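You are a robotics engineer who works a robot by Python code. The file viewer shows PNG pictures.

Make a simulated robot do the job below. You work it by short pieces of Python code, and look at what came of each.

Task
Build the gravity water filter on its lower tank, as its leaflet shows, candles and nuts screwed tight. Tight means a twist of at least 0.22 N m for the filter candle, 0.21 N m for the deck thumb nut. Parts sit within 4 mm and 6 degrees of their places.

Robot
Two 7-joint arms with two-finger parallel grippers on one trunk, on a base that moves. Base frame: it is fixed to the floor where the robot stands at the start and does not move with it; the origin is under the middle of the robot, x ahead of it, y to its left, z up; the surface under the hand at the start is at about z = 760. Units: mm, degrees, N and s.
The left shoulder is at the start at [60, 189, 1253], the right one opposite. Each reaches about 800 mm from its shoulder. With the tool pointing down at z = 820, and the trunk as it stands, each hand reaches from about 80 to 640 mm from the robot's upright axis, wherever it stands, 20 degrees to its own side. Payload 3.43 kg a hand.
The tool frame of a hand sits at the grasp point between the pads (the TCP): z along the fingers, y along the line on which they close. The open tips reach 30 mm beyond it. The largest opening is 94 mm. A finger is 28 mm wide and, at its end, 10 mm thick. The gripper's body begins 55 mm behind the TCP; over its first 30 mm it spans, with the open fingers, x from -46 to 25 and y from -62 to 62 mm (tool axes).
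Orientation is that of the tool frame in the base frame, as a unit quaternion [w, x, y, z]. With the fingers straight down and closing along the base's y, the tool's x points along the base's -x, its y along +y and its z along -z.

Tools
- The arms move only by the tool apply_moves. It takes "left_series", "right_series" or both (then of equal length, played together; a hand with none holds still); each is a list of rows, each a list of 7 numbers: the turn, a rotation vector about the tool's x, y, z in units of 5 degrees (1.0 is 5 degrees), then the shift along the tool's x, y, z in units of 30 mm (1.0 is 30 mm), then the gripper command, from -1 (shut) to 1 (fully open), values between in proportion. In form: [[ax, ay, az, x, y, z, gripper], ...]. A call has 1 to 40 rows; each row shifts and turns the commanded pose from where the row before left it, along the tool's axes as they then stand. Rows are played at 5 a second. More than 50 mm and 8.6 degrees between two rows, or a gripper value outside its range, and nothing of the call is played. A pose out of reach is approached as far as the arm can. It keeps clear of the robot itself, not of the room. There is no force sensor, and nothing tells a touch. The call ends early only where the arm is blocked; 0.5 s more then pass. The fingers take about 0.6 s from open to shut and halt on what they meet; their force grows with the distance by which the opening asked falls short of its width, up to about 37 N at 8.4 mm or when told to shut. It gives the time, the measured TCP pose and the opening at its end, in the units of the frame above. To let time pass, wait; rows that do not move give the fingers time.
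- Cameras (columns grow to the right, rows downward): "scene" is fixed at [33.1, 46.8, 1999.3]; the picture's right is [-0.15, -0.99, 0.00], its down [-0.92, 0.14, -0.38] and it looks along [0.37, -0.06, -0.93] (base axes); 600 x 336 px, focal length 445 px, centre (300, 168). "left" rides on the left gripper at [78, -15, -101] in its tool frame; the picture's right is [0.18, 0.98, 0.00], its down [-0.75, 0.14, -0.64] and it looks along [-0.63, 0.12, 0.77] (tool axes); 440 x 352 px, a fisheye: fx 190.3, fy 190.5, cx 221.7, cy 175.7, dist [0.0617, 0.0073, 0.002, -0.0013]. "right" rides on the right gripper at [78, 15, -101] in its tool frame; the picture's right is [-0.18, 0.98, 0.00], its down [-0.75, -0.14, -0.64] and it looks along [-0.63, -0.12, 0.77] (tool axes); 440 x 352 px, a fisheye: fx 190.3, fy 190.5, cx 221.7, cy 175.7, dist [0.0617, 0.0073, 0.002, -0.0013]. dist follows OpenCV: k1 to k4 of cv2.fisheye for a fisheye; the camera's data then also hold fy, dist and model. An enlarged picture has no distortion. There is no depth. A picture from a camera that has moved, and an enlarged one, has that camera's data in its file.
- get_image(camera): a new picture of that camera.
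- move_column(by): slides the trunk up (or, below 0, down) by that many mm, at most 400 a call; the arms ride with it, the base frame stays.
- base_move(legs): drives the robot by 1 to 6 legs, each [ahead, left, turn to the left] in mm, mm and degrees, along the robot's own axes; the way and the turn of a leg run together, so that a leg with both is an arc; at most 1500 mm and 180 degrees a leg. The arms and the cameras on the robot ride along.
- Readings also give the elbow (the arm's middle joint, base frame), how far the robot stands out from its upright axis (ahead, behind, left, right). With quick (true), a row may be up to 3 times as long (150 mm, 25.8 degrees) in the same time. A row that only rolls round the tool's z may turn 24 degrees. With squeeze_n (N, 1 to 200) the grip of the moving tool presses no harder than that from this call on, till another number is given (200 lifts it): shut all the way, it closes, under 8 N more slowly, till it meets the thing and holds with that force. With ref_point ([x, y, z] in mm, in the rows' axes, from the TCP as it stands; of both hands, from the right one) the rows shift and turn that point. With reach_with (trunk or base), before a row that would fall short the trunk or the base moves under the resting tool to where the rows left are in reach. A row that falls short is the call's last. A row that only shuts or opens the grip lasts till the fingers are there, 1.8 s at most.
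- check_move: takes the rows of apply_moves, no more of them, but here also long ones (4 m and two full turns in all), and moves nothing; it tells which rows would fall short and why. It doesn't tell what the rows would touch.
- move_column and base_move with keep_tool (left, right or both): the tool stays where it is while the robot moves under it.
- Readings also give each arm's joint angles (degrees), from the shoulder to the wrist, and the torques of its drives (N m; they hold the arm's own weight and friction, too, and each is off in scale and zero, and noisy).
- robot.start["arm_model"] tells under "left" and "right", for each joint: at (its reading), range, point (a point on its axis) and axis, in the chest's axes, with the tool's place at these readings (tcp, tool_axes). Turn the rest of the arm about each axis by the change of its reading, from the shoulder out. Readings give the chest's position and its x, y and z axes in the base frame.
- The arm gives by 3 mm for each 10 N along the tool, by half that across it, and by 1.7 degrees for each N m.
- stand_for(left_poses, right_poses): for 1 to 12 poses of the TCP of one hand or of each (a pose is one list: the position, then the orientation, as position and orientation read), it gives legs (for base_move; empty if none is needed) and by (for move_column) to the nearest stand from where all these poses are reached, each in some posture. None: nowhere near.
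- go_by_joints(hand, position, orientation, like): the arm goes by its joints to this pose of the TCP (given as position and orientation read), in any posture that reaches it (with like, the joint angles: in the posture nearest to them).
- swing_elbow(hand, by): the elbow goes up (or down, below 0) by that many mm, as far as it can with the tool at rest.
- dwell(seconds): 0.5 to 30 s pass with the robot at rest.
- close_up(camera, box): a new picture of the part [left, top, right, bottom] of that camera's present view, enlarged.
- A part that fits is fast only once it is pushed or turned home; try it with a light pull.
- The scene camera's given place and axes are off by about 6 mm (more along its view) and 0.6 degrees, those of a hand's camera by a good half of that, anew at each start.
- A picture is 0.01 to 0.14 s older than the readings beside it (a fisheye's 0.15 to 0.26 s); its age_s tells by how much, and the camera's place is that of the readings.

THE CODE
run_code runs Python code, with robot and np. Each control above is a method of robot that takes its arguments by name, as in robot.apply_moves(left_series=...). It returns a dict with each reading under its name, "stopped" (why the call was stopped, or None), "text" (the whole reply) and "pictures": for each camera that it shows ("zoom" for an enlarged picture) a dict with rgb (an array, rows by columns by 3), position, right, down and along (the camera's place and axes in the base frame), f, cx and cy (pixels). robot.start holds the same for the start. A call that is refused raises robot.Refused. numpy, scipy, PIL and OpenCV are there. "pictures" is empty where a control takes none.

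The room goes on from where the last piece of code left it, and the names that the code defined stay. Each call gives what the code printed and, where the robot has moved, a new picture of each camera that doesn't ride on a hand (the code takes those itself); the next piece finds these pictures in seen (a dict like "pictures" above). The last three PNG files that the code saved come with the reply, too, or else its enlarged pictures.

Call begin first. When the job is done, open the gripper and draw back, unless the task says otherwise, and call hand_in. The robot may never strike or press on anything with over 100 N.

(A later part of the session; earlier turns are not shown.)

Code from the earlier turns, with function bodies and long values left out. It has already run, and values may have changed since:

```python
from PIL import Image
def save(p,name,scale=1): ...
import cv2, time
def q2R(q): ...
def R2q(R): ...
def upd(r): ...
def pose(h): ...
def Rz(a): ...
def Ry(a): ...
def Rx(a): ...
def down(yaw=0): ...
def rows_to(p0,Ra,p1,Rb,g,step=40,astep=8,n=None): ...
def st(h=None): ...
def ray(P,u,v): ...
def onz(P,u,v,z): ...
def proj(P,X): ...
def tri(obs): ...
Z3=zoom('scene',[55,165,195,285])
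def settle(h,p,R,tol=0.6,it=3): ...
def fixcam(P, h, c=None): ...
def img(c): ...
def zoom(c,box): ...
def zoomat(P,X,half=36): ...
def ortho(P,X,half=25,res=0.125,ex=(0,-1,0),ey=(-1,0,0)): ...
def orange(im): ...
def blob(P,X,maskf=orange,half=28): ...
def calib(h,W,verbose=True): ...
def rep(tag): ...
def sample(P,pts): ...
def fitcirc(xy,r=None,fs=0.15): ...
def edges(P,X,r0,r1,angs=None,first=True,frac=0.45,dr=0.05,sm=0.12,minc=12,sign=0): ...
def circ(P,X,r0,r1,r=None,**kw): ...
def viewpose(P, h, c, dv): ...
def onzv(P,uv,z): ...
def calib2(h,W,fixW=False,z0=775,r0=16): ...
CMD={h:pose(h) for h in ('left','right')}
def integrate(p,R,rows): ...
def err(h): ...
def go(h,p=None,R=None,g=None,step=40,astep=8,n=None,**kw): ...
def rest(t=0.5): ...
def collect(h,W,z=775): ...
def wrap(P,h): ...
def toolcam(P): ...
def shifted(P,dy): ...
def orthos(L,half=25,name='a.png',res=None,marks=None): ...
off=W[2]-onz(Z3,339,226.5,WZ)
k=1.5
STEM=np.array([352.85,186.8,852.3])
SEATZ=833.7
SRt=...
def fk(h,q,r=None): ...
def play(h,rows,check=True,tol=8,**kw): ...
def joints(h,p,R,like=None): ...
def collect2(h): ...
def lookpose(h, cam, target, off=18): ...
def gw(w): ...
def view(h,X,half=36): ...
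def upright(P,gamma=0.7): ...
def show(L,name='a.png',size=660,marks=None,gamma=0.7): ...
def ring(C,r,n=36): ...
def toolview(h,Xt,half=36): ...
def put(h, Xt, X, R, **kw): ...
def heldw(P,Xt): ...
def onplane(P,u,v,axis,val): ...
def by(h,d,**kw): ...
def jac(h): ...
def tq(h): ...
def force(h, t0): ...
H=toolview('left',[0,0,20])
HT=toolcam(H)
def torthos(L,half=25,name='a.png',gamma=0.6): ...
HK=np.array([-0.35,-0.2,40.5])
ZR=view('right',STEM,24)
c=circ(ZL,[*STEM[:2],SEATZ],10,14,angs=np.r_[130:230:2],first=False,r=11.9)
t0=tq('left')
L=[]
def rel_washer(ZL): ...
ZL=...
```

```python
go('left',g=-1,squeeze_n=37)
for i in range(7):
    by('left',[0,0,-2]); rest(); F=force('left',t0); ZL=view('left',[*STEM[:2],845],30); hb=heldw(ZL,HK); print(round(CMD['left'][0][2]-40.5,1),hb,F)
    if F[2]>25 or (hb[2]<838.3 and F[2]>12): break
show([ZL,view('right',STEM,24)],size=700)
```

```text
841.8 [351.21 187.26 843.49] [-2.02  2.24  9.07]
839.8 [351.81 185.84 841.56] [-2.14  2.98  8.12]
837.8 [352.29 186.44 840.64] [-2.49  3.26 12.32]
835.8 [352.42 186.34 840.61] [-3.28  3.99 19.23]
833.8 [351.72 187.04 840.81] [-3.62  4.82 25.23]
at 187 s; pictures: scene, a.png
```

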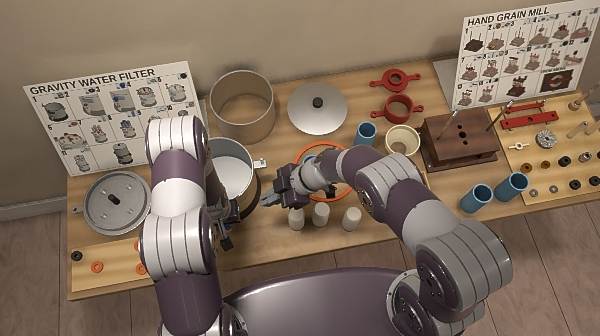

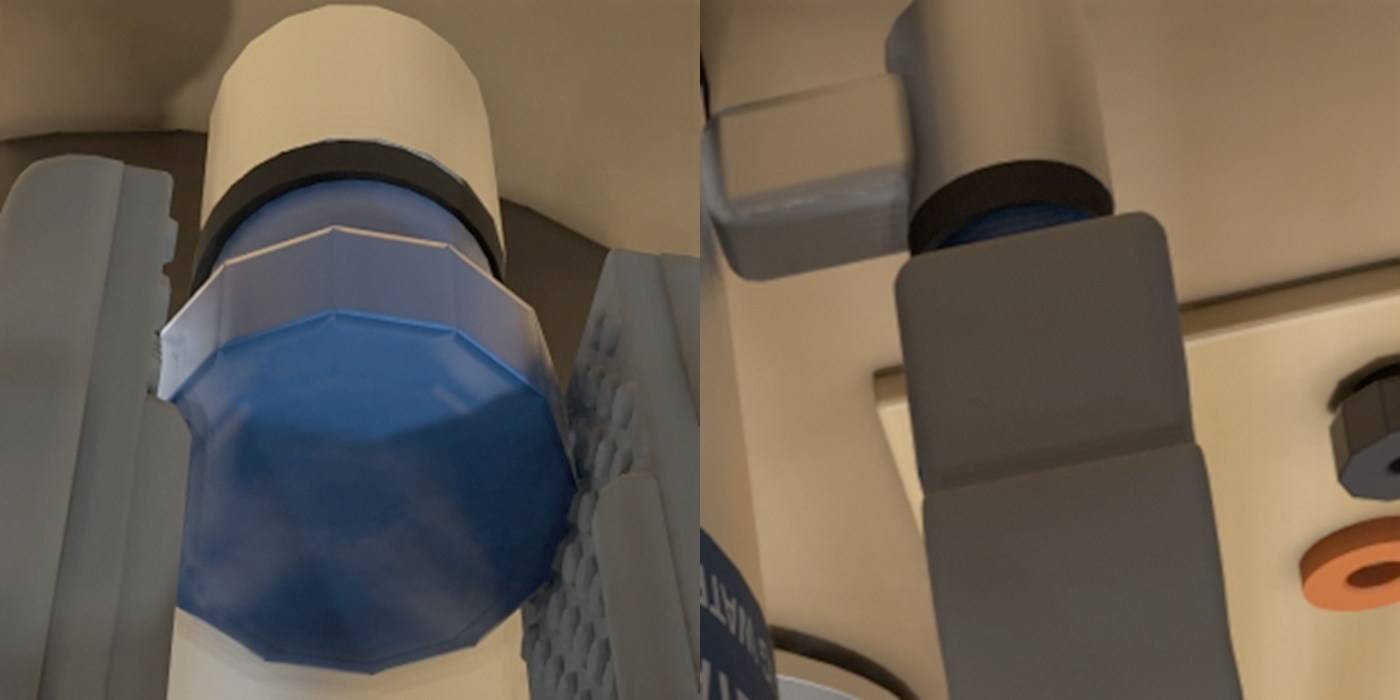

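```python
by('left',[0,0,6]); go('left',g=gw(50)); rest(); by('left',[-10,0,60],step=20); rest()
ZL=view('left',[*STEM[:2],850],30); ZR=view('right',[*STEM[:2],846],20)
show([ZL,ZR],size=880,marks=[ring([*STEM[:2],837.7],10.5),ring([*STEM[:2],837.7+24.2],14.8)])
```

```text
at 191 s; pictures: scene, a.png
```

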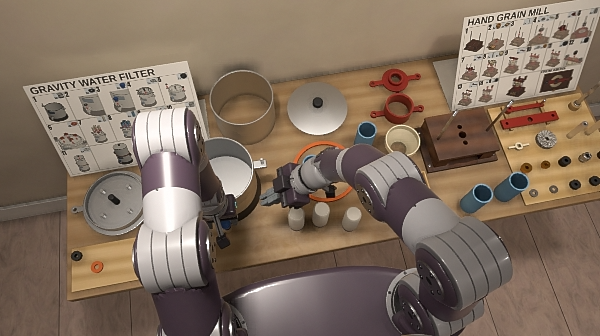

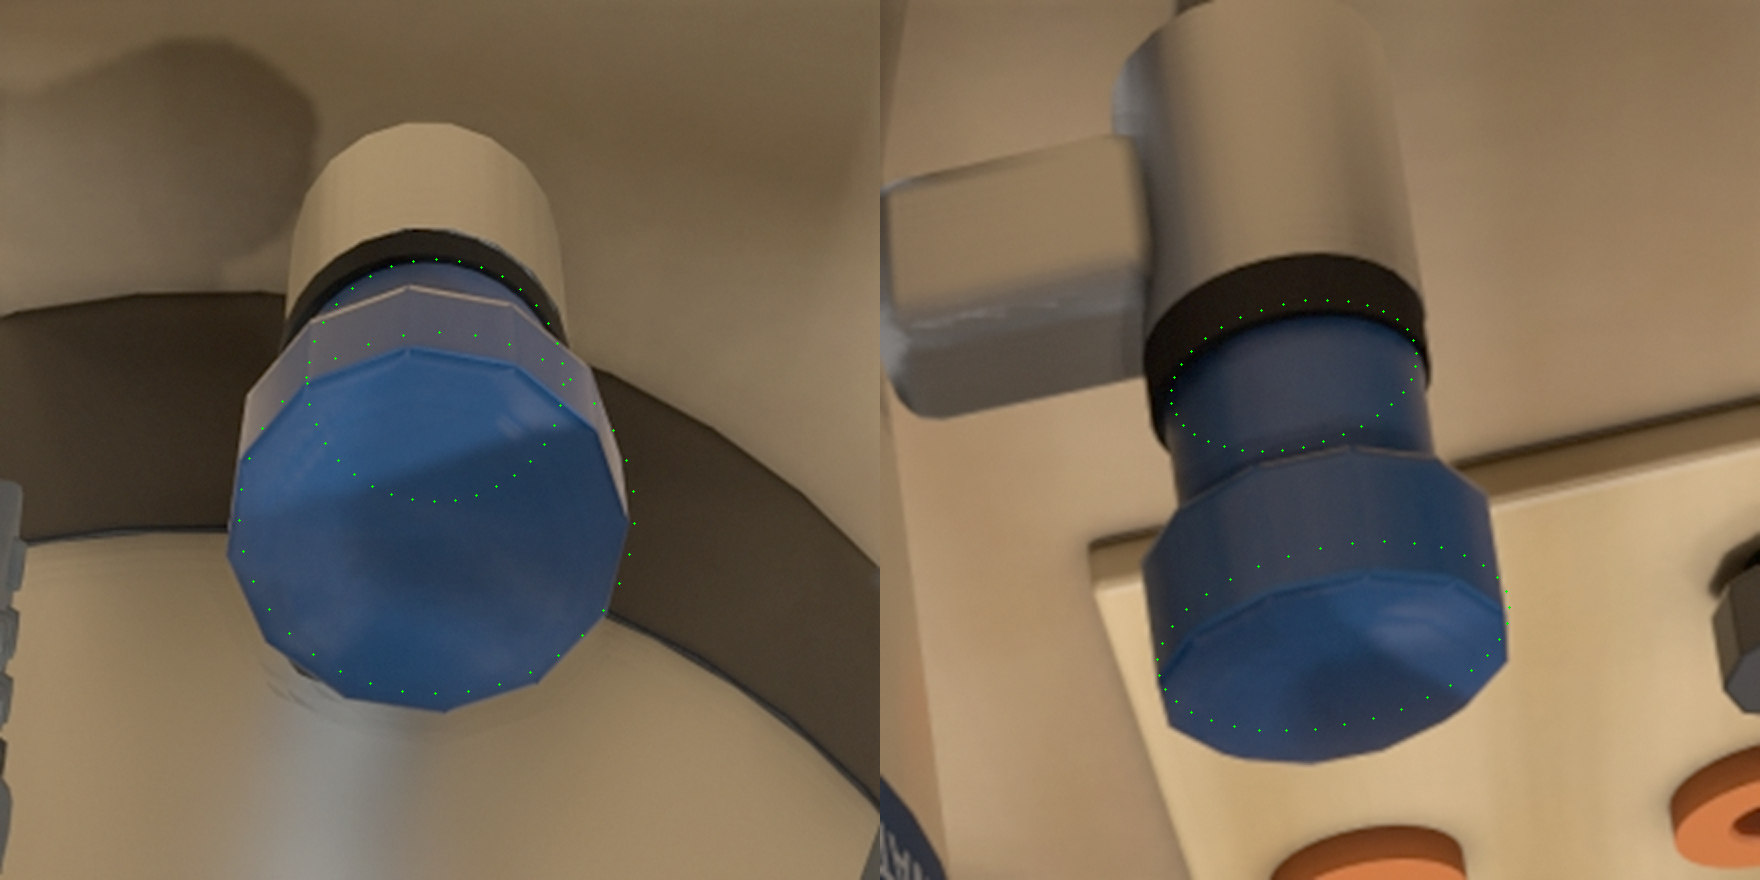

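```python
go('left',[300,380,980],down(0),g=-0.9)
for cam in ([280,380,870],[330,400,870],[240,350,870],[353,420,880]):
    p,R=lookpose('left',cam,[353,187,840],off=10)
    print(cam,p,robot.check_move(left_series=rows_to(*CMD['left'],p,R,-0.9))['text'])
```

```text
[280, 380, 870] [337.69 273.55 916.  ] left hand would fall short: row 11, 12, 13 (row 11: joint 6, 7 at its end (1 is at the shoulder); short by 10.0 mm and 8.0 degrees; another posture of the arm reaches the last pose; with reach_with the robot looks for a place from which the rows are in reach)
[330, 400, 870] [359.06 282.71 916.63] left hand would fall short: row 11, 12, 13, 14 (row 11: joint 6 at its end (1 is at the shoulder); short by 8.0 mm and 7.0 degrees; another posture of the arm reaches the last pose; with reach_with the robot looks for a place from which the rows are in reach)
[240, 350, 870] [321.9  260.47 915.31] left hand would fall short: row 9, 10, 11 (row 9: joint 6, 7 at its end (1 is at the shoulder); short by 6.0 mm and 5.0 degrees; another posture of the arm reaches the last pose; with reach_with the robot looks for a place from which the rows are in reach)
[353, 420, 880] [369.3  298.89 922.91] left hand would fall short: row 10, 11, 12, 13, 14 (row 10: joint 6 at its end (1 is at the shoulder); short by 3.0 mm and 3.0 degrees; another posture of the arm reaches the last pose; with reach_with the robot looks for a place from which the rows are in reach)
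at 192 s; pictures: scene
```

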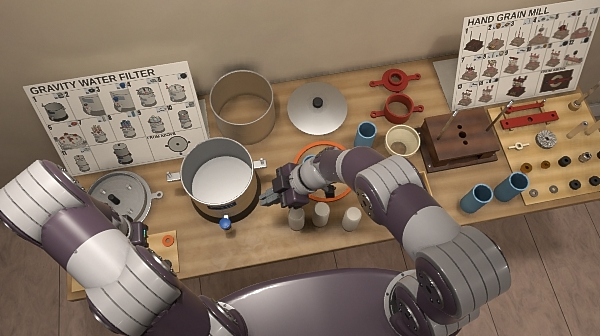

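```python
p,R=lookpose('left',[295,420,868],[353,187,840],off=46); print(p)
go('left',p+[0,0,70],R,g=1); go('left',p,R,step=20); rest(); st('left')
ZL=view('left',[*STEM[:2],842],18)
show([ZL],size=880,gamma=0.5,marks=[[[*STEM[:2],z] for z in (833.7,837.7,850,860)]])
```

```text
[341.01 302.65 838.22]
left t 196.9 p [342.8 303.3 836.7] yaw -76.1 z [0.147, -0.589, -0.794] w 93.5 j [43.0, 49.3, 69.8, 46.6, 47.9, 45.7, -162.8] tq [-0.16, -15.04, -4.24, -1.93, 0.13, 0.73, -0.06] stop None
at 197 s; pictures: scene, a.png
```

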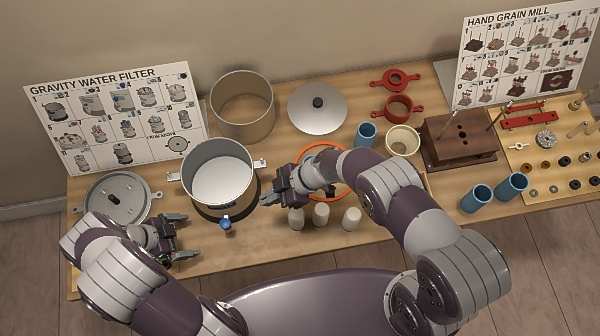

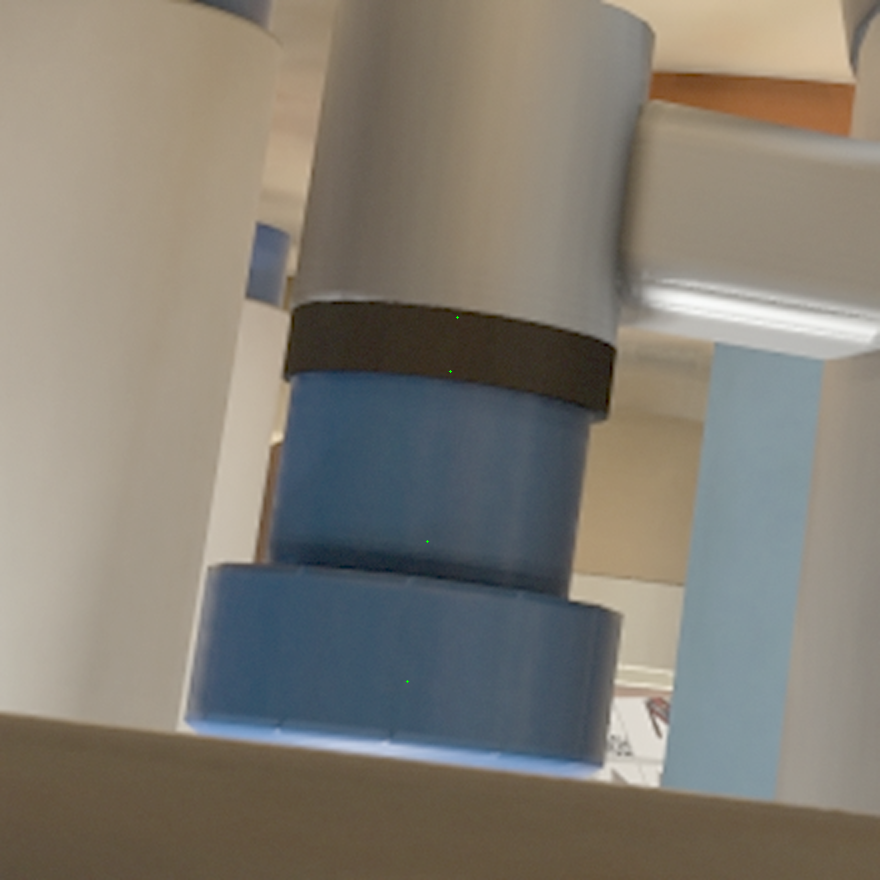

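```python
go('left',CMD['left'][0]+[-10,20,110]); go('left',[380,460,960],down(0))
DK=onz(Z3,277,106,775)+off; print(DK, onz(Z3,159.5,124,770)+off, onz(Z3,395.5,82.5,770)+off, onz(Z3,260.5,90,825)+off)
HL=onz(Z3,159.5,124,770)+off; HR=onz(Z3,395.5,82.5,770)+off
DV=[]
for p,yaw in [([500,500,930],0),([480,540,930],-50),([480,460,930],50)]:
    go('left',p,down(yaw),g=1); rest(); P=img('left'); DV.append(dict(P=P,all=zoomat(P,DK,90),HL=zoomat(P,HL,24),HR=zoomat(P,HR,24),post=zoomat(P,[*DK[:2],800],36)))
show([v['all'] for v in DV],'a.png')
orthos([(v['HL'],HL) for v in DV]+[(DV[0]['post'],[*DK[:2],820])],half=25,name='b.png'); orthos([(v['HR'],HR) for v in DV]+[(DV[1]['post'],[*DK[:2],820])],half=25,name='c.png')
```

```text
[485.71 500.7  775.  ] [486.   621.73 770.  ] [495.12 380.88 770.  ] [485.99 498.02 825.  ]
at 210 s; pictures: scene, a.png, b.png, c.png
```

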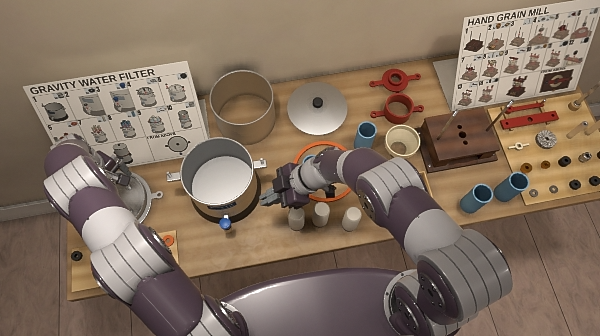

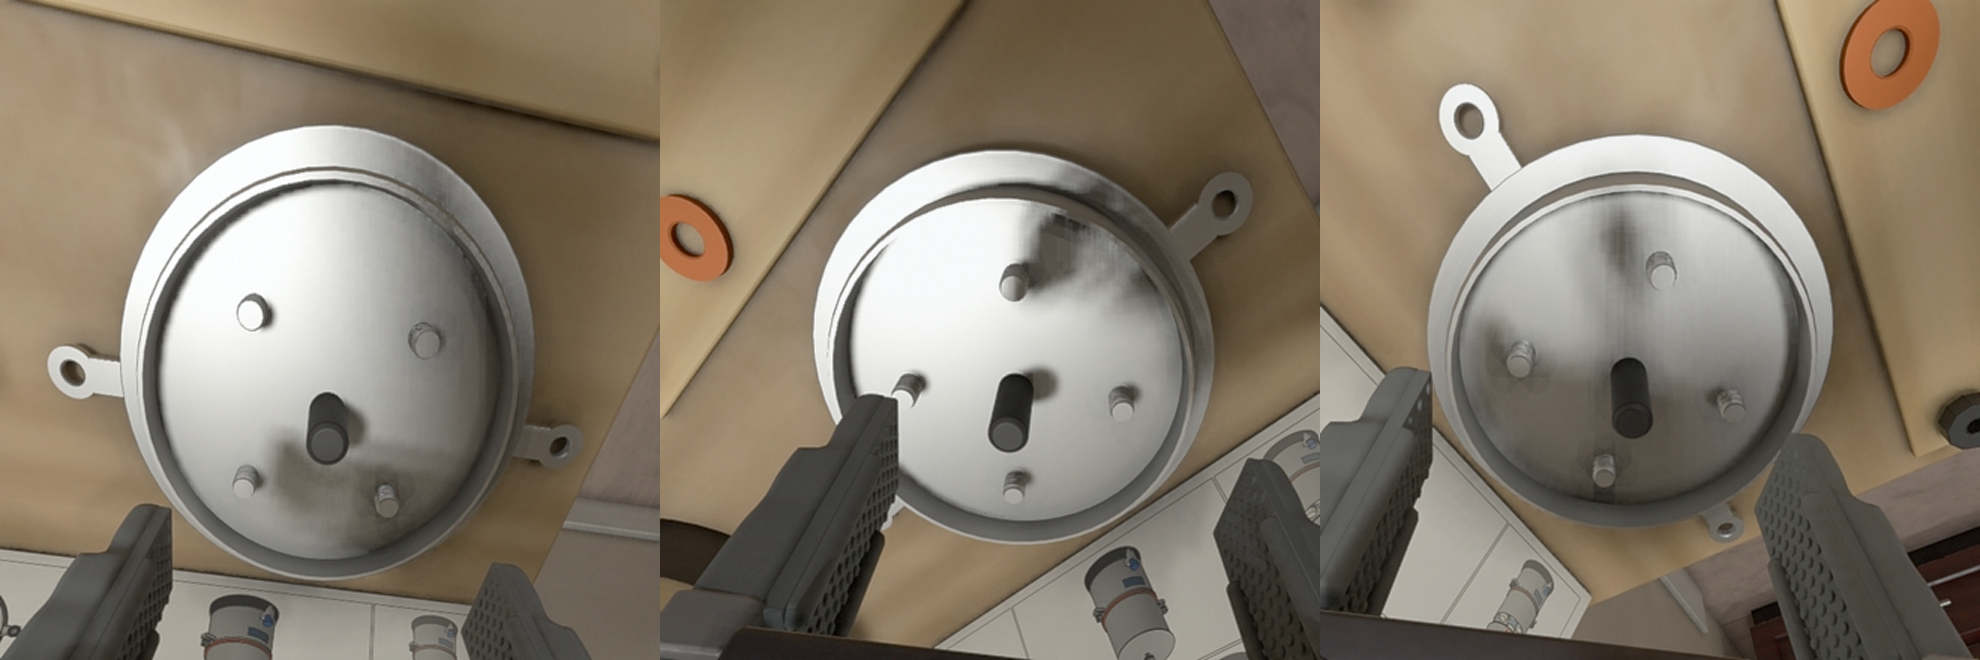

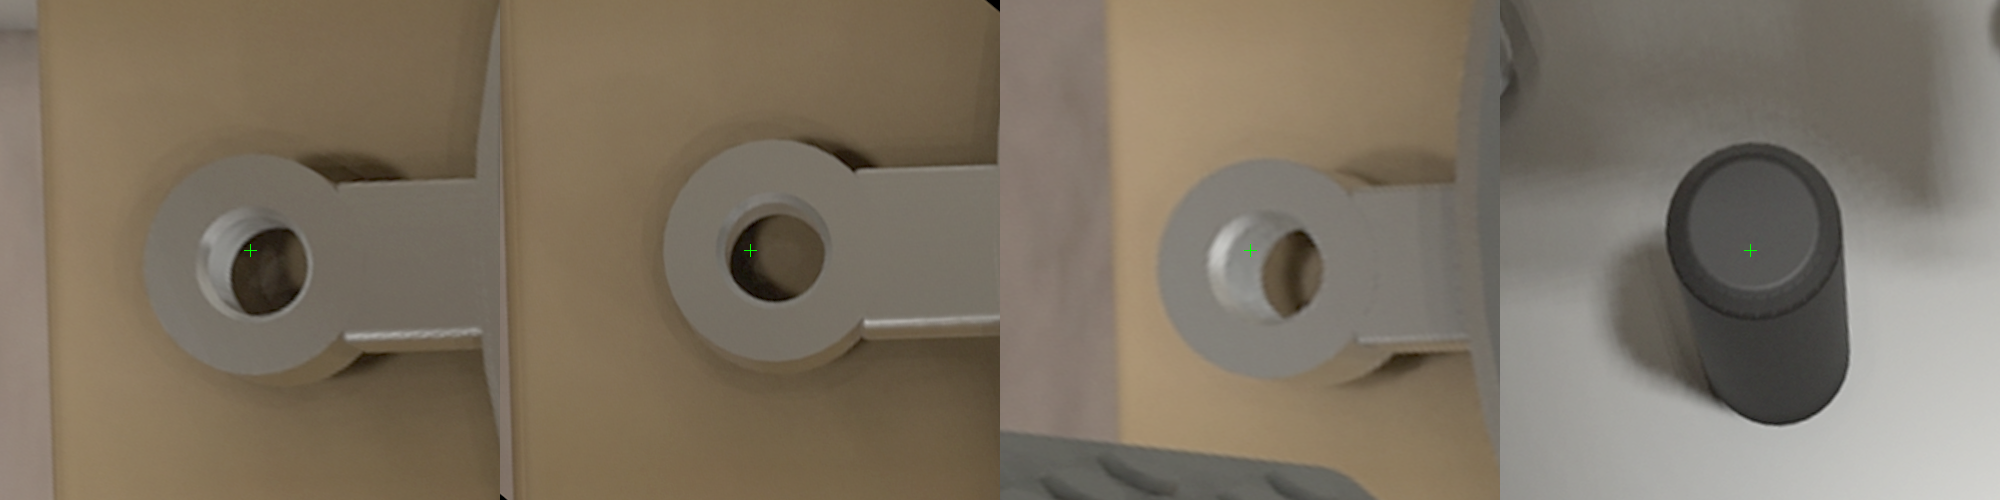

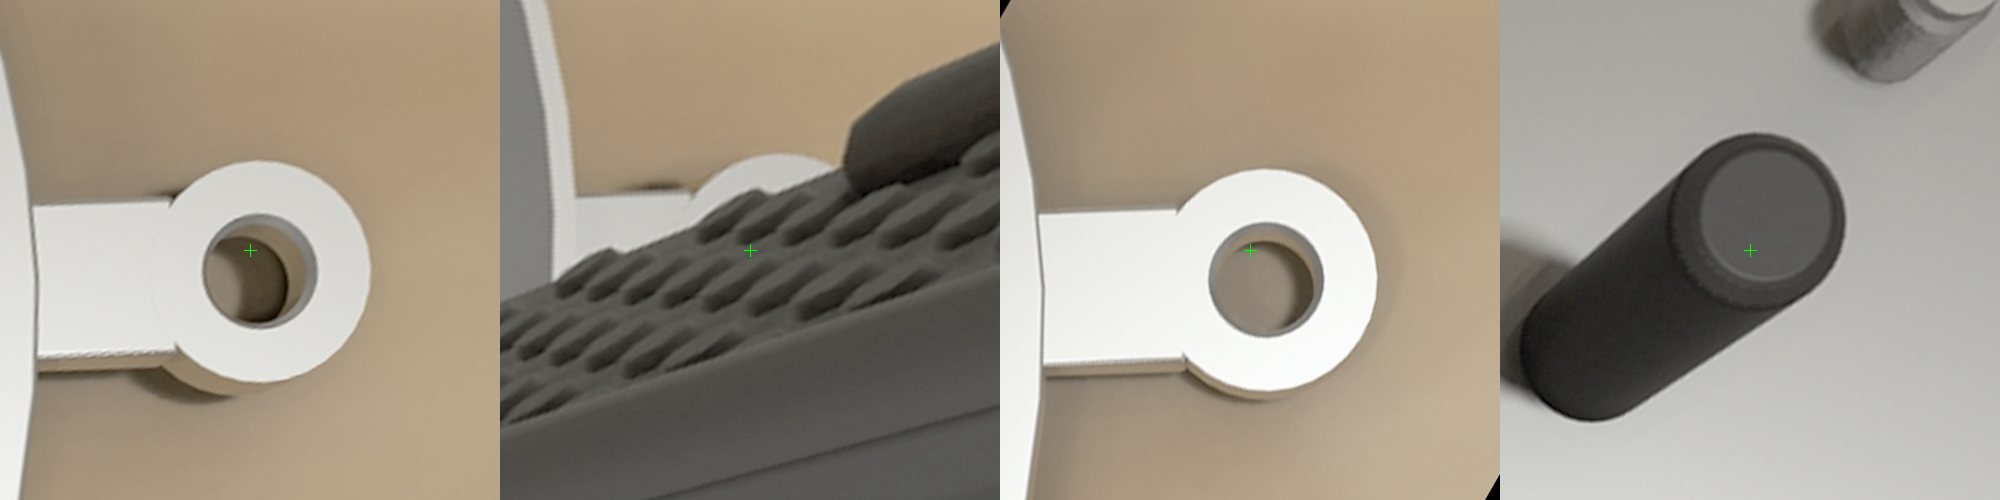

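```python
def oo(P,X,px,py,half=25):
    res=half/250; w=np.array(X,float)+np.array([-(py-250)*res,-(px-250)*res,0]); return (P,*proj(P,w)[0])
hl=tri([oo(DV[0]['HL'],HL,255.5,264),oo(DV[1]['HL'],HL,274,250.5),oo(DV[2]['HL'],HL,268,268.5)]); print(hl)
hr=tri([oo(DV[0]['HR'],HR,260,271),oo(DV[2]['HR'],HR,266.5,280)]); print(hr)
pc=[*DK[:2],820]
pt=tri([oo(DV[0]['post'],pc,254,224),oo(DV[1]['post'],pc,267,215),(DV[2]['all'],(1633-1320)/k,420/k)]); print(pt)
print(np.linalg.norm(hl[0]-hr[0]),(hl[0]+hr[0])/2)
A0,A1,A2=[v['all'] for v in DV]
ST=[tri([(A0,250/k,317/k),(A1,(902-660)/k,397/k),(A2,(1661-1320)/k,277/k)]),
    tri([(A0,427/k,347/k),(A1,(1012-660)/k,291/k),(A2,(1733-1320)/k,412/k)]),
    tri([(A0,244/k,488/k),(A2,(1520-1320)/k,366/k)]),
    tri([(A0,387/k,507/k),(A1,(1122-660)/k,410/k),(A2,(1604-1320)/k,478/k)])]
for s_ in ST: print(s_)
C=(hl[0]+hr[0])/2
for z in (765,770,775): print(z,[np.round(np.r_[circ(A,[*C[:2],z],88,100,angs=np.r_[110:250:3],first=False)[:2]],1) for A in (A0,A1,A2)])
show([A0,A1,A2],marks=[ring([*C[:2],771],95,72),ring([*C[:2],790],84,72)])
```

```text
(array([484.51, 619.42, 771.58]), [0.91, 1.02, 0.91])
(array([492.88, 379.29, 768.67]), [0.51, 0.51])
(array([488.37, 499.2 , 819.03]), [1.18, 1.19, 1.56])
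240.2909491150325 [488.7  499.36 770.12]
(array([453.  , 461.34, 788.05]), [0.86, 0.47, 0.43])
(array([450.71, 534.74, 789.88]), [1.52, 0.94, 1.3])
(array([527.25, 464.64, 785.91]), [0.58, 0.58])
(array([524.01, 537.74, 788.58]), [0.59, 0.61, 0.59])
765 [array([490.2, 500.9, 765. , 100.1]), array([486.8, 501. , 765. ,  94.1]), array([487.2, 500. , 765. ,  97.4])]
770 [array([488.9, 500.7, 770. ,  98.3]), array([485.6, 502. , 770. ,  93. ]), array([487.6, 499.5, 770. ,  97.5])]
775 [array([487.5, 500.4, 775. ,  96.4]), array([488.5, 500.4, 775. ,  96.3]), array([486.6, 497.3, 775. ,  95.5])]
at 210 s; pictures: a.png
```

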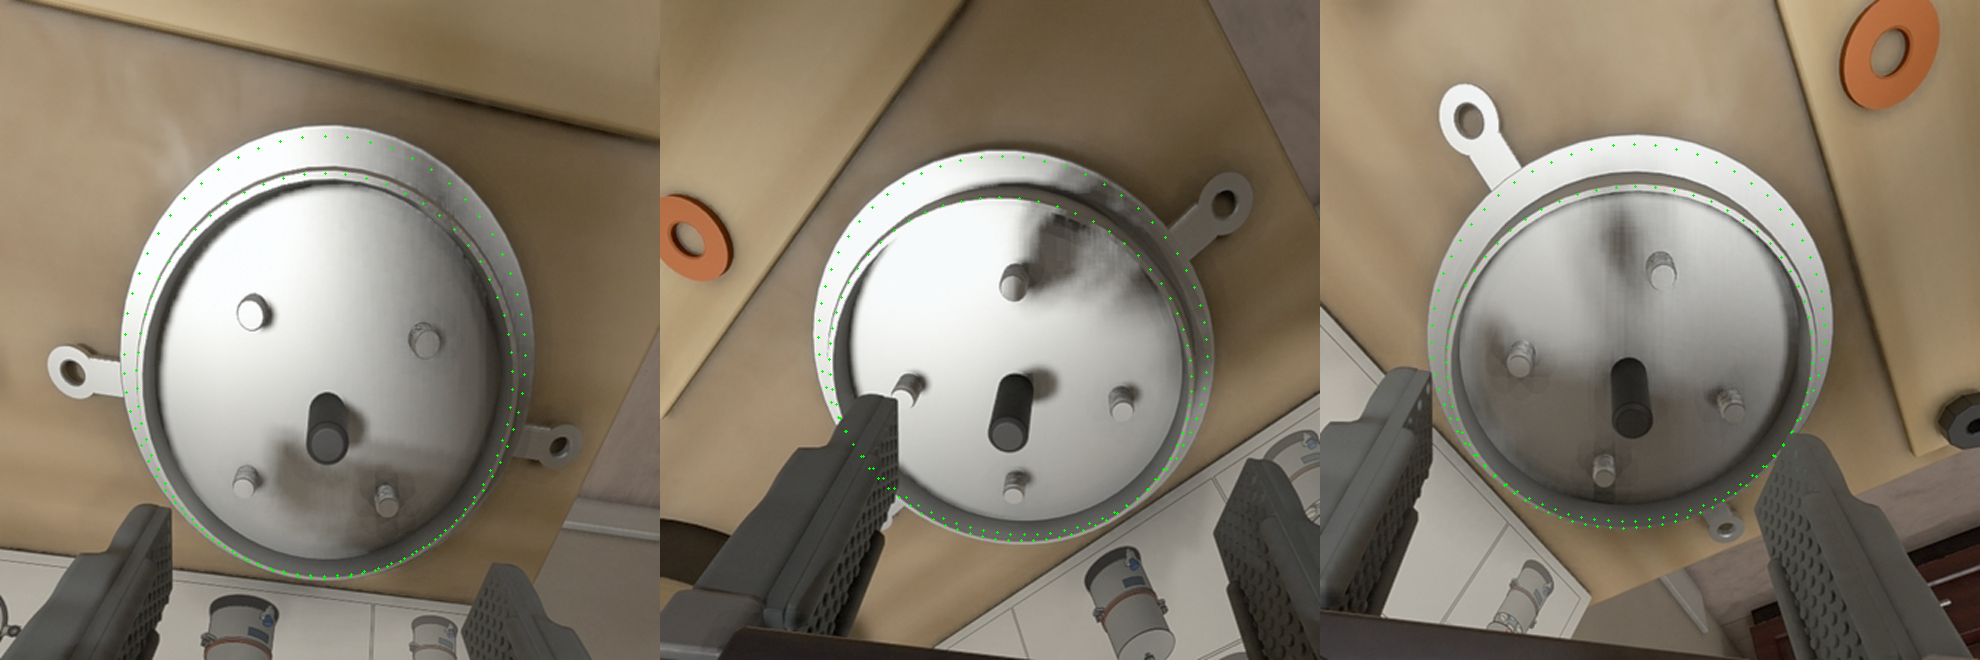

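```python
PT=np.array([488.6,499.4,819.])
go('left',[488.6,499.4,875],down(2),g=gw(40)); rest(); Za=view('left',PT,30)
c=circ(Za,PT-[0,0,2],7.5,11,angs=np.r_[-80:80:3],first=False,r=8.9); print(c[0],c[3],Za['tcp'])
go('left',[488.6,499.4,812],step=15); rest(); Zb=view('left',[*PT[:2],800],45); t0=tq('left'); print(Zb['tcp'])
show([Za,Zb],marks=[ring(PT-[0,0,2],8.9)])
```

```text
[489.67 500.97 817.  ] 0.9814814814814815 [489.25 500.95 874.55]
[489.35 501.   811.25]
at 214 s; pictures: scene, a.png
```

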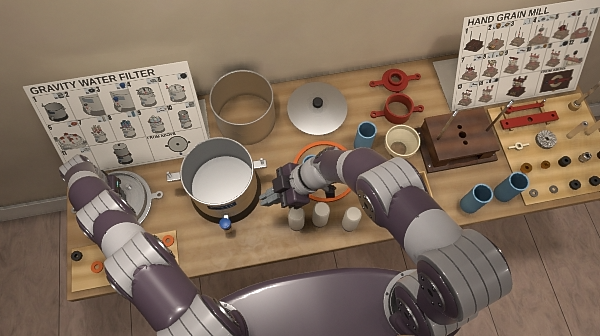

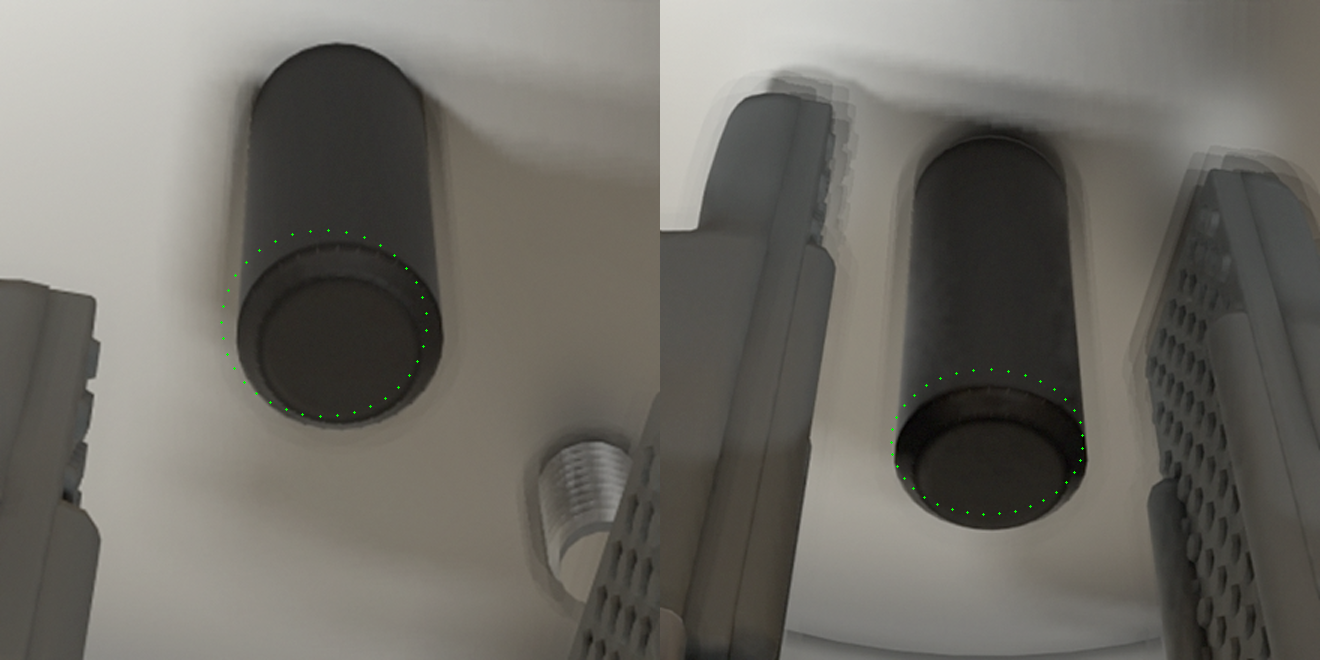

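```python
by('left',[0.3,-0.8,0]); go('left',g=-1,squeeze_n=200); rest(); st('left')
by('left',[0,0,30],step=10); rest(); st('left'); print(force('left',t0),err('left'))
EL=toolcam(toolview('left',[0,120,42],24)); ER=toolcam(toolview('left',[0,-120,42],24))
torthos([(ER,[0,-120,42]),(EL,[0,120,42])],half=20); save(img('left'),'b.png',2)
```

```text
left t 215.9 p [488.8 500.1 812. ] yaw 2.2 z [-0.002, -0.0, -1.0] w 17.6 j [35.9, 95.0, 9.0, 28.4, -0.1, 47.6, -33.7] tq [-0.06, -22.02, -7.09, -4.61, -0.11, -0.31, 0.04] stop None
left t 217.5 p [488.6 498.2 841.7] yaw 1.8 z [-0.004, -0.002, -1.0] w 17.6 j [35.8, 85.1, 14.3, 35.4, -0.1, 45.3, -33.7] tq [0.04, -23.87, -8.54, -5.79, 0.0, 0.05, -0.06] stop None
[-0.35 -0.31 -4.39] [-0.3  -0.4  -0.3  -0.12  0.23 -0.17]
at 218 s; pictures: scene, a.png, b.png
```

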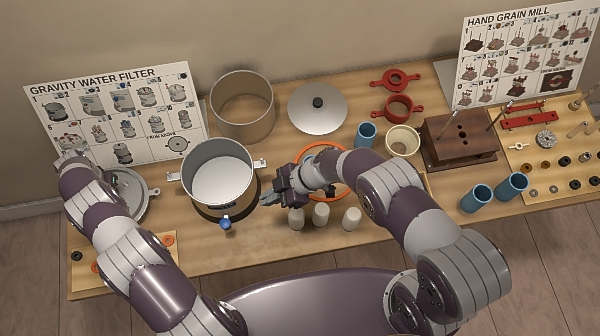

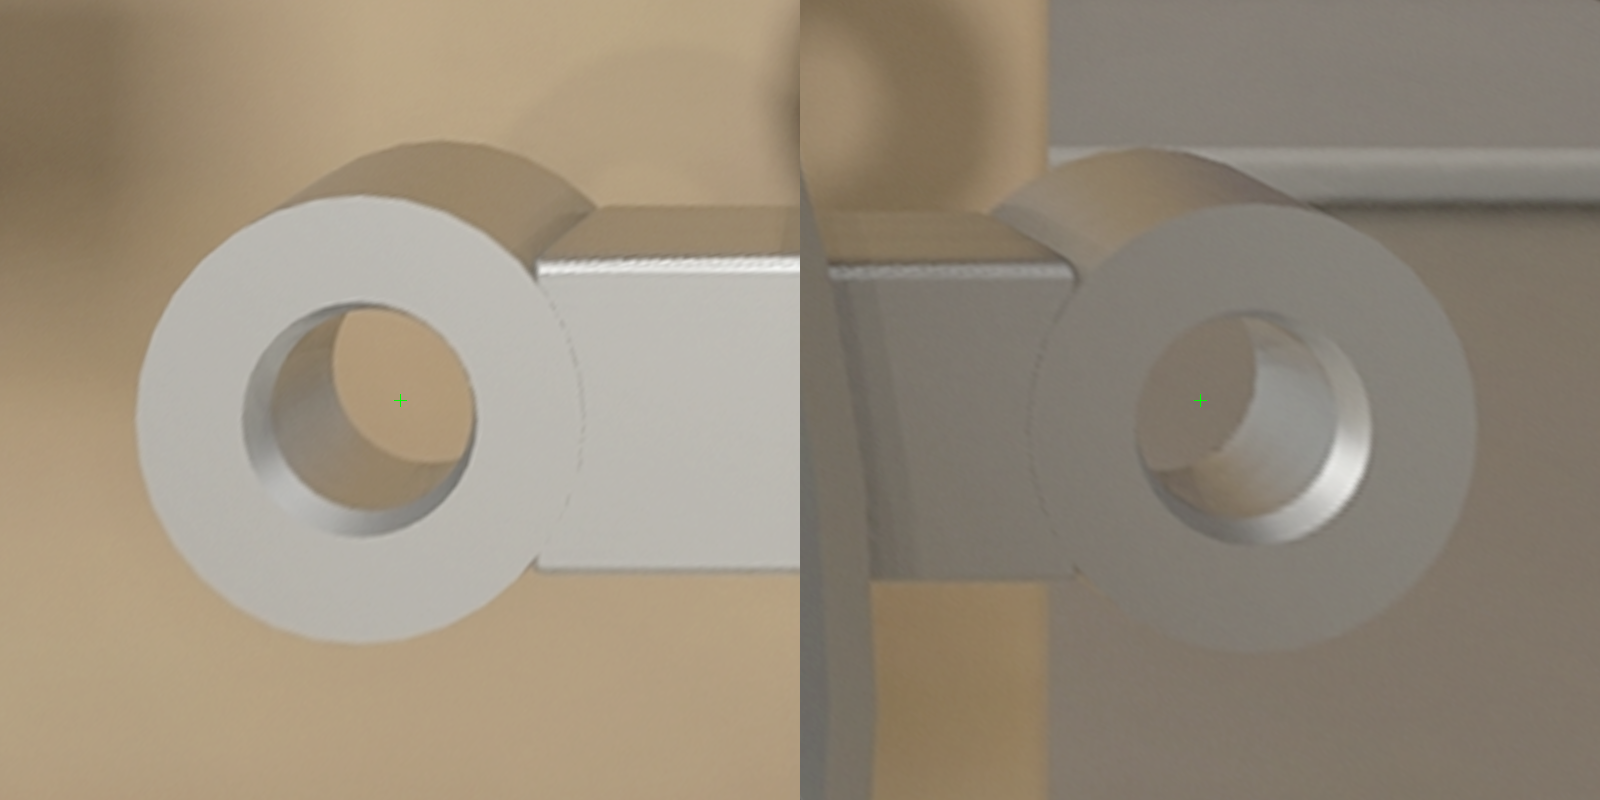

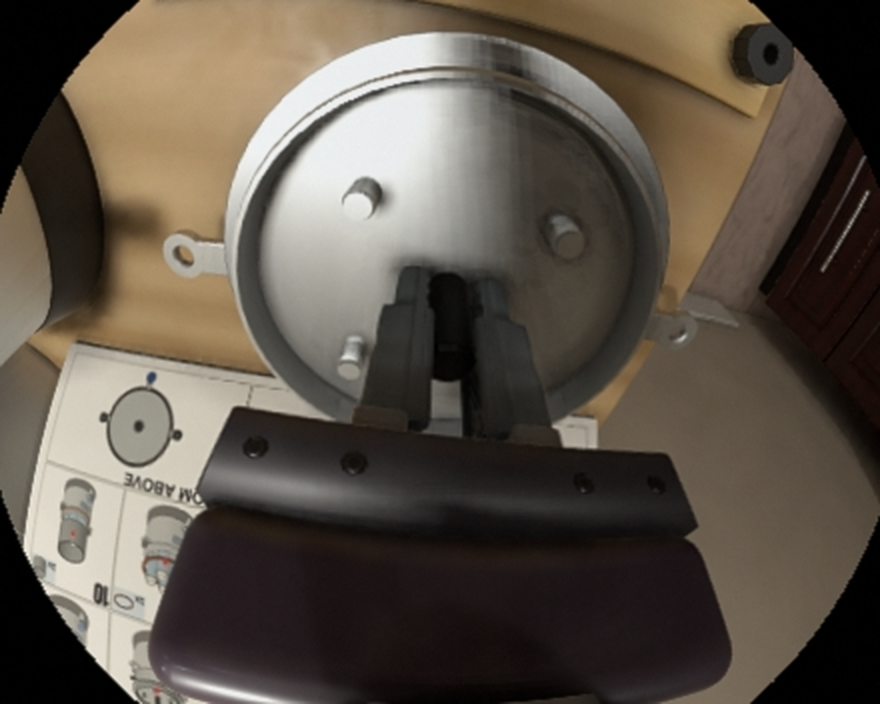

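```python
HR_t=np.array([0.43,-120.2,39.5]); HL_t=np.array([0.04,120.2,39.5])
SR=SRt[0].copy(); SL=np.array([483.0,307.6,946.6])
p,R=lookpose('right',[470,-210,1030],[483,67,945],off=22); print(p)
go('right',[367,-40,1030]); go('right',p,R); rest(); st('right')
go('left',[480,499,1030],down(0),step=25)
go('left',[483.3,187.4,1025],down(0.1),step=25); rest(); st('left')
ZSR=view('left',SR,24); ZSL=view('left',SL,24); ZR=view('right',SR,30)
show([ZSR,ZSL,ZR],marks=[ring(SR,3,12),ring(SL,3,12)])
```

```text
[ 489.14  -83.7  1028.7 ]
Traceback (most recent call last):
  File "code47", line 5, in <module>
    go('right',[367,-40,1030]); go('right',p,R); rest(); st('right')
                                ~~^^^^^^^^^^^^^
  File "code13", line 25, in go
    return play(h,rows_to(p0,Ra,p,R,g,step,astep,n),**kw)
  File "code20", line 17, in play
    if 'would fall short' in c['text']: raise RuntimeError('not played: '+c['text'])
                                        ^^^^^^^^^^^^^^^^^^^^^^^^^^^^^^^^^^^^^^^^^^^^
RuntimeError: not played: right hand would fall short: row 4 (row 4: joint 6 at its end (1 is at the shoulder); short by 6.0 mm and 0.0 degrees; another posture of the arm reaches the last pose; with reach_with the robot looks for a place from which the rows are in reach)
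at 219 s; pictures: scene
```

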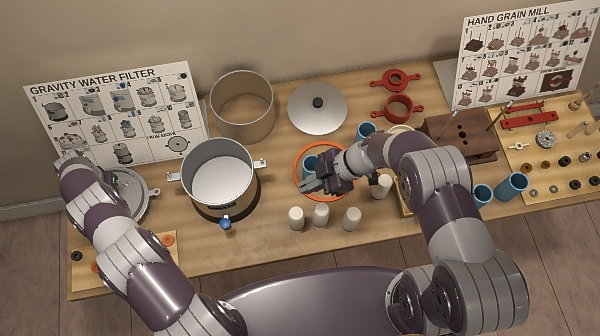

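```python
p,R=lookpose('right',[465,-190,1050],[483,67,945],off=30); print(p)
go('right',p,R,g=1); rest(); st('right')
go('left',[480,499,1030],down(0),step=25)
go('left',[483.3,187.4,1025],down(0.1),step=25); rest(); st('left')
ZSR=view('left',SR,24); ZSL=view('left',SL,24); ZR=view('right',SR,30)
show([ZSR,ZSL,ZR],marks=[ring(SR,3,12),ring(SL,3,12)])
```

```text
[ 486.79  -67.79 1019.87]
right t 220.4 p [ 487.3  -67.9 1018.5] yaw 85.7 z [0.038, 0.614, -0.788] w 93.5 j [0.9, 24.7, 70.8, 45.8, 52.7, 50.6, -125.8] tq [0.58, -12.02, -9.99, -4.99, 0.28, 0.58, -0.14] stop None
left t 226.6 p [ 484.2  187.8 1024.3] yaw 0.1 z [0.002, 0.0, -1.0] w 17.6 j [-0.2, 31.4, 35.0, 80.2, -0.2, 33.2, 0.4] tq [0.0, -18.62, -8.02, -4.71, 0.01, 0.01, -0.05] stop None
at 227 s; pictures: scene, a.png
```

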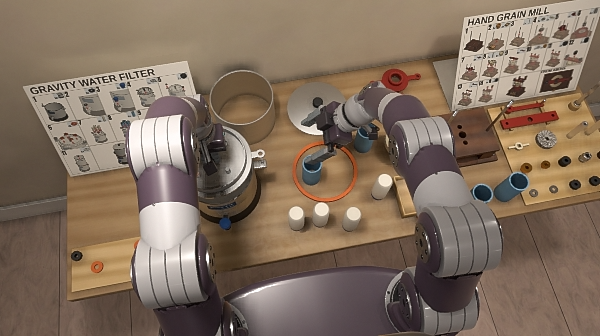

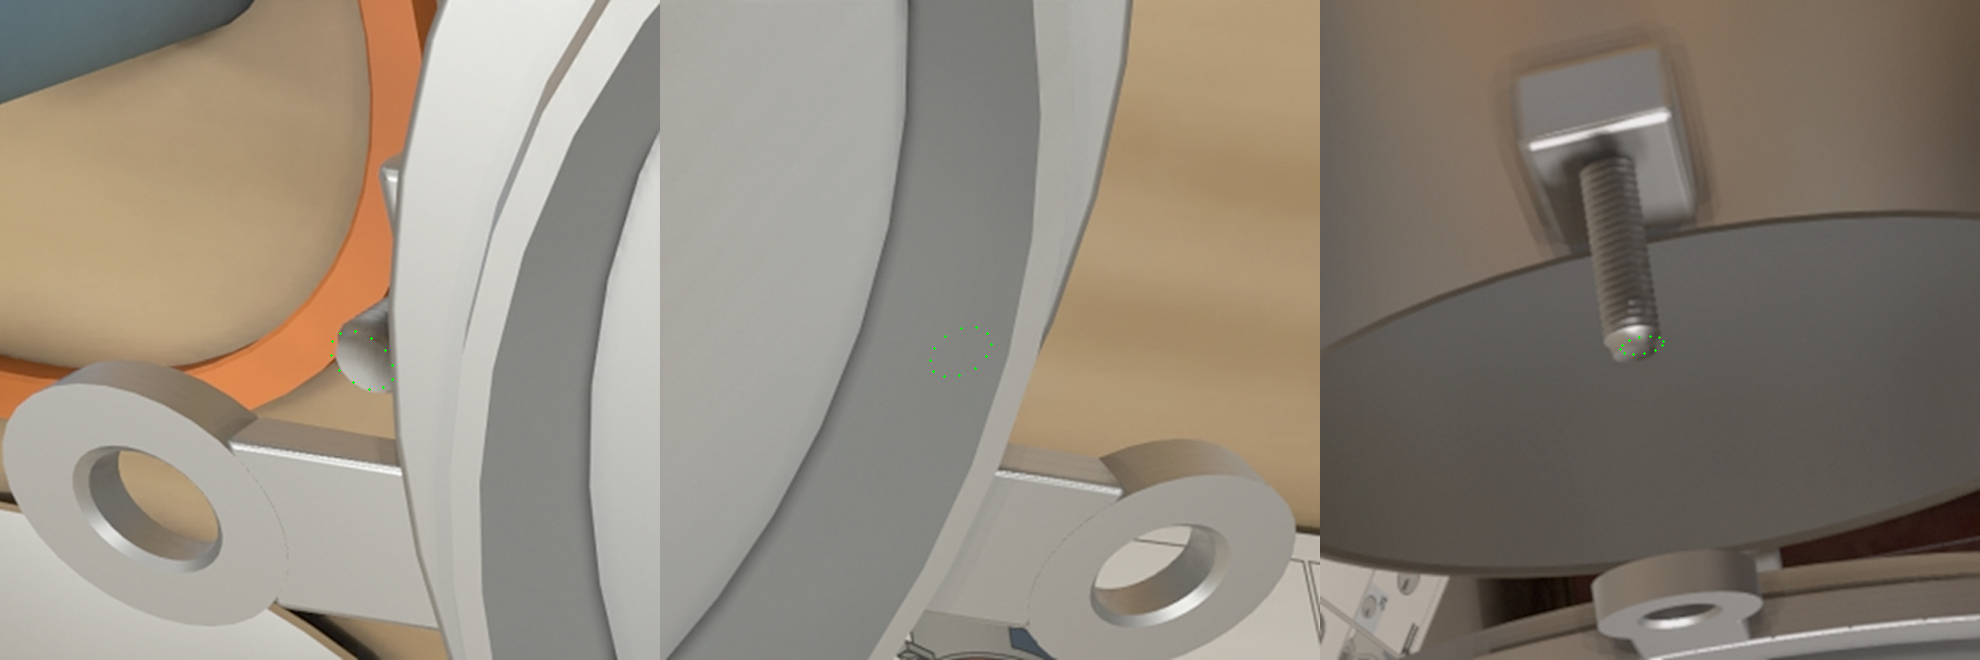

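```python
go('left',[483.3,187.4,996.5],down(0.15),step=10); rest(); t0=tq('left')
ZSR=view('left',SR+[0,0,3],22); ZSL=view('left',SL+[0,0,3],22); ZR=view('right',SR,20)
print(heldw(ZSR,HR_t),heldw(ZSR,HL_t))
show([ZSR,ZSL,ZR],marks=[ring(SR,3,12),ring(SL,3,12),ring(SR-[0,0,25],4,12),ring(SL-[0,0,25],4,12)])
```

```text
[484.33  67.63 955.98] [484.23 308.03 955.98]
at 228 s; pictures: scene, a.png
```

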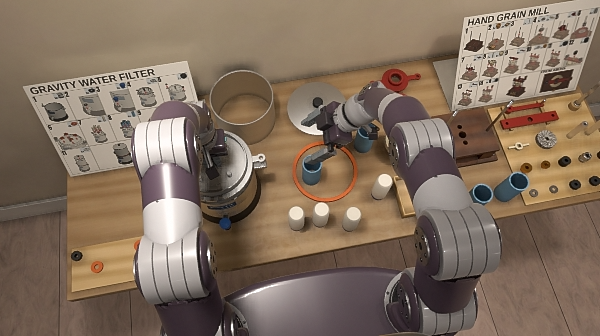

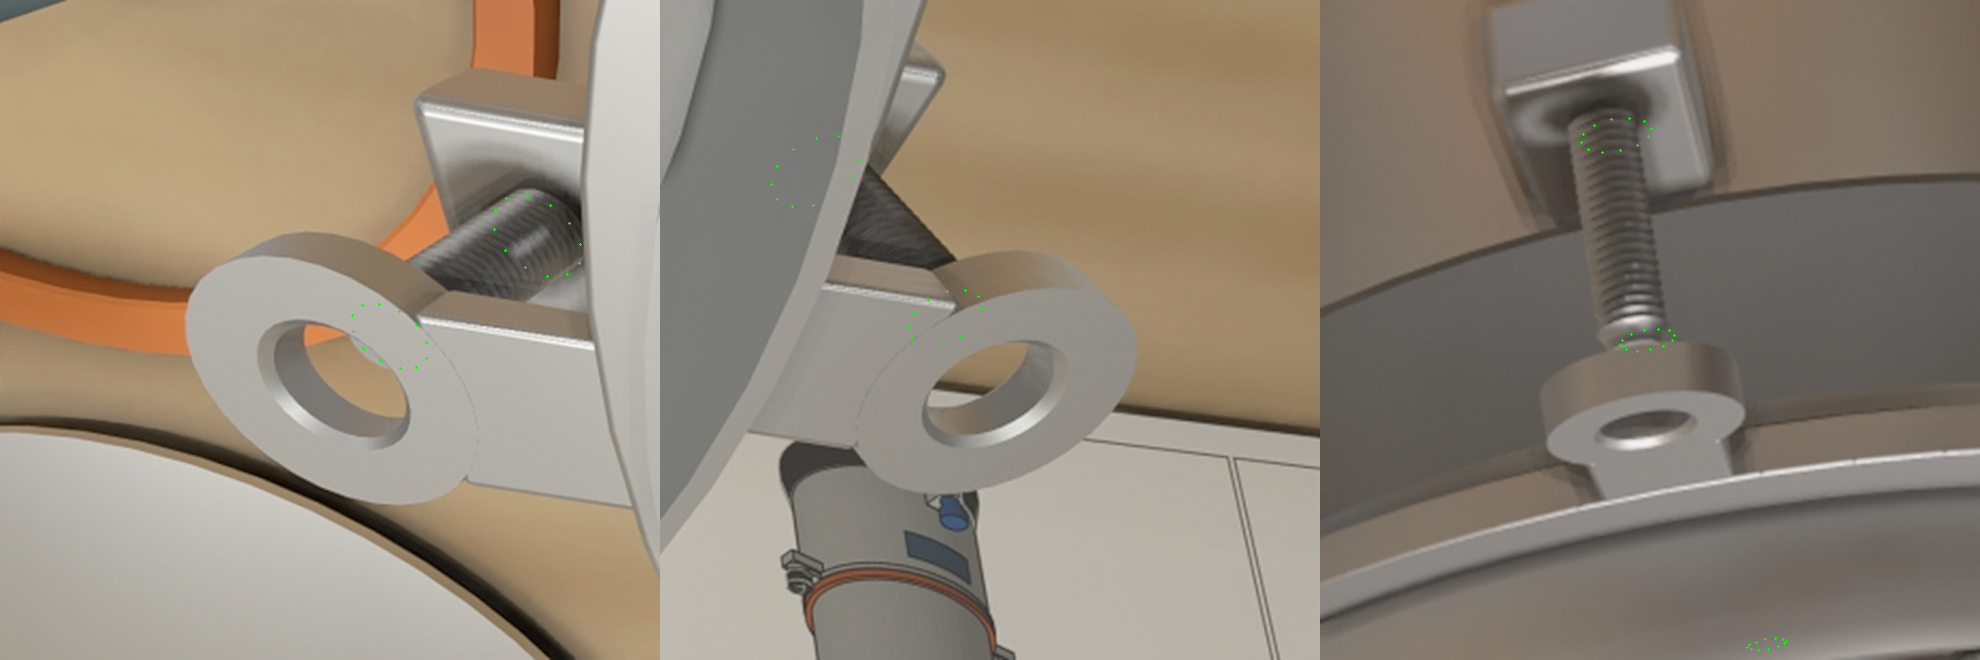

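```python
by('left',[-0.7,-0.2,-2])
for i in range(14):
    by('left',[0,0,-3]); rest(); F=force('left',t0); P=img('left'); print(round(CMD['left'][0][2],1),P['tcp'],F)
    if F[2]>9: break
ZSR=view('left',SR-[0,0,10],26); ZSL=view('left',SL-[0,0,10],26); ZR=view('right',SR-[0,0,15],24)
show([ZSR,ZSL,ZR])
```

```text
991.5 [483.29 187.73 990.43] [-0.09 -0.01  0.23]
988.5 [483.19 188.38 987.83] [ 0.27  0.11 -0.34]
985.5 [483.07 189.06 985.43] [ 1.19 -0.53 -0.32]
982.5 [482.19 188.08 980.68] [ 0.55  0.04 -0.65]
979.5 [482.04 189.03 978.88] [ 0.66 -0.07 -0.44]
976.5 [482.19 188.43 976.23] [ 1.22 -0.03 -1.02]
973.5 [482.74 188.13 973.83] [ 0.96 -0.16 -1.02]
970.5 [482.99 187.18 969.58] [ 1.08 -0.14 -1.74]
967.5 [482.27 187.86 966.43] [ 1.84  0.14 -1.22]
964.5 [482.65 187.35 964.86] [ 1.48 -0.16 -2.1 ]
961.5 [482.4  187.55 964.59] [-0.75 -0.16  8.16]
958.5 [482.35 187.55 964.49] [-2.81  2.41 16.49]
at 241 s; pictures: scene, a.png
```

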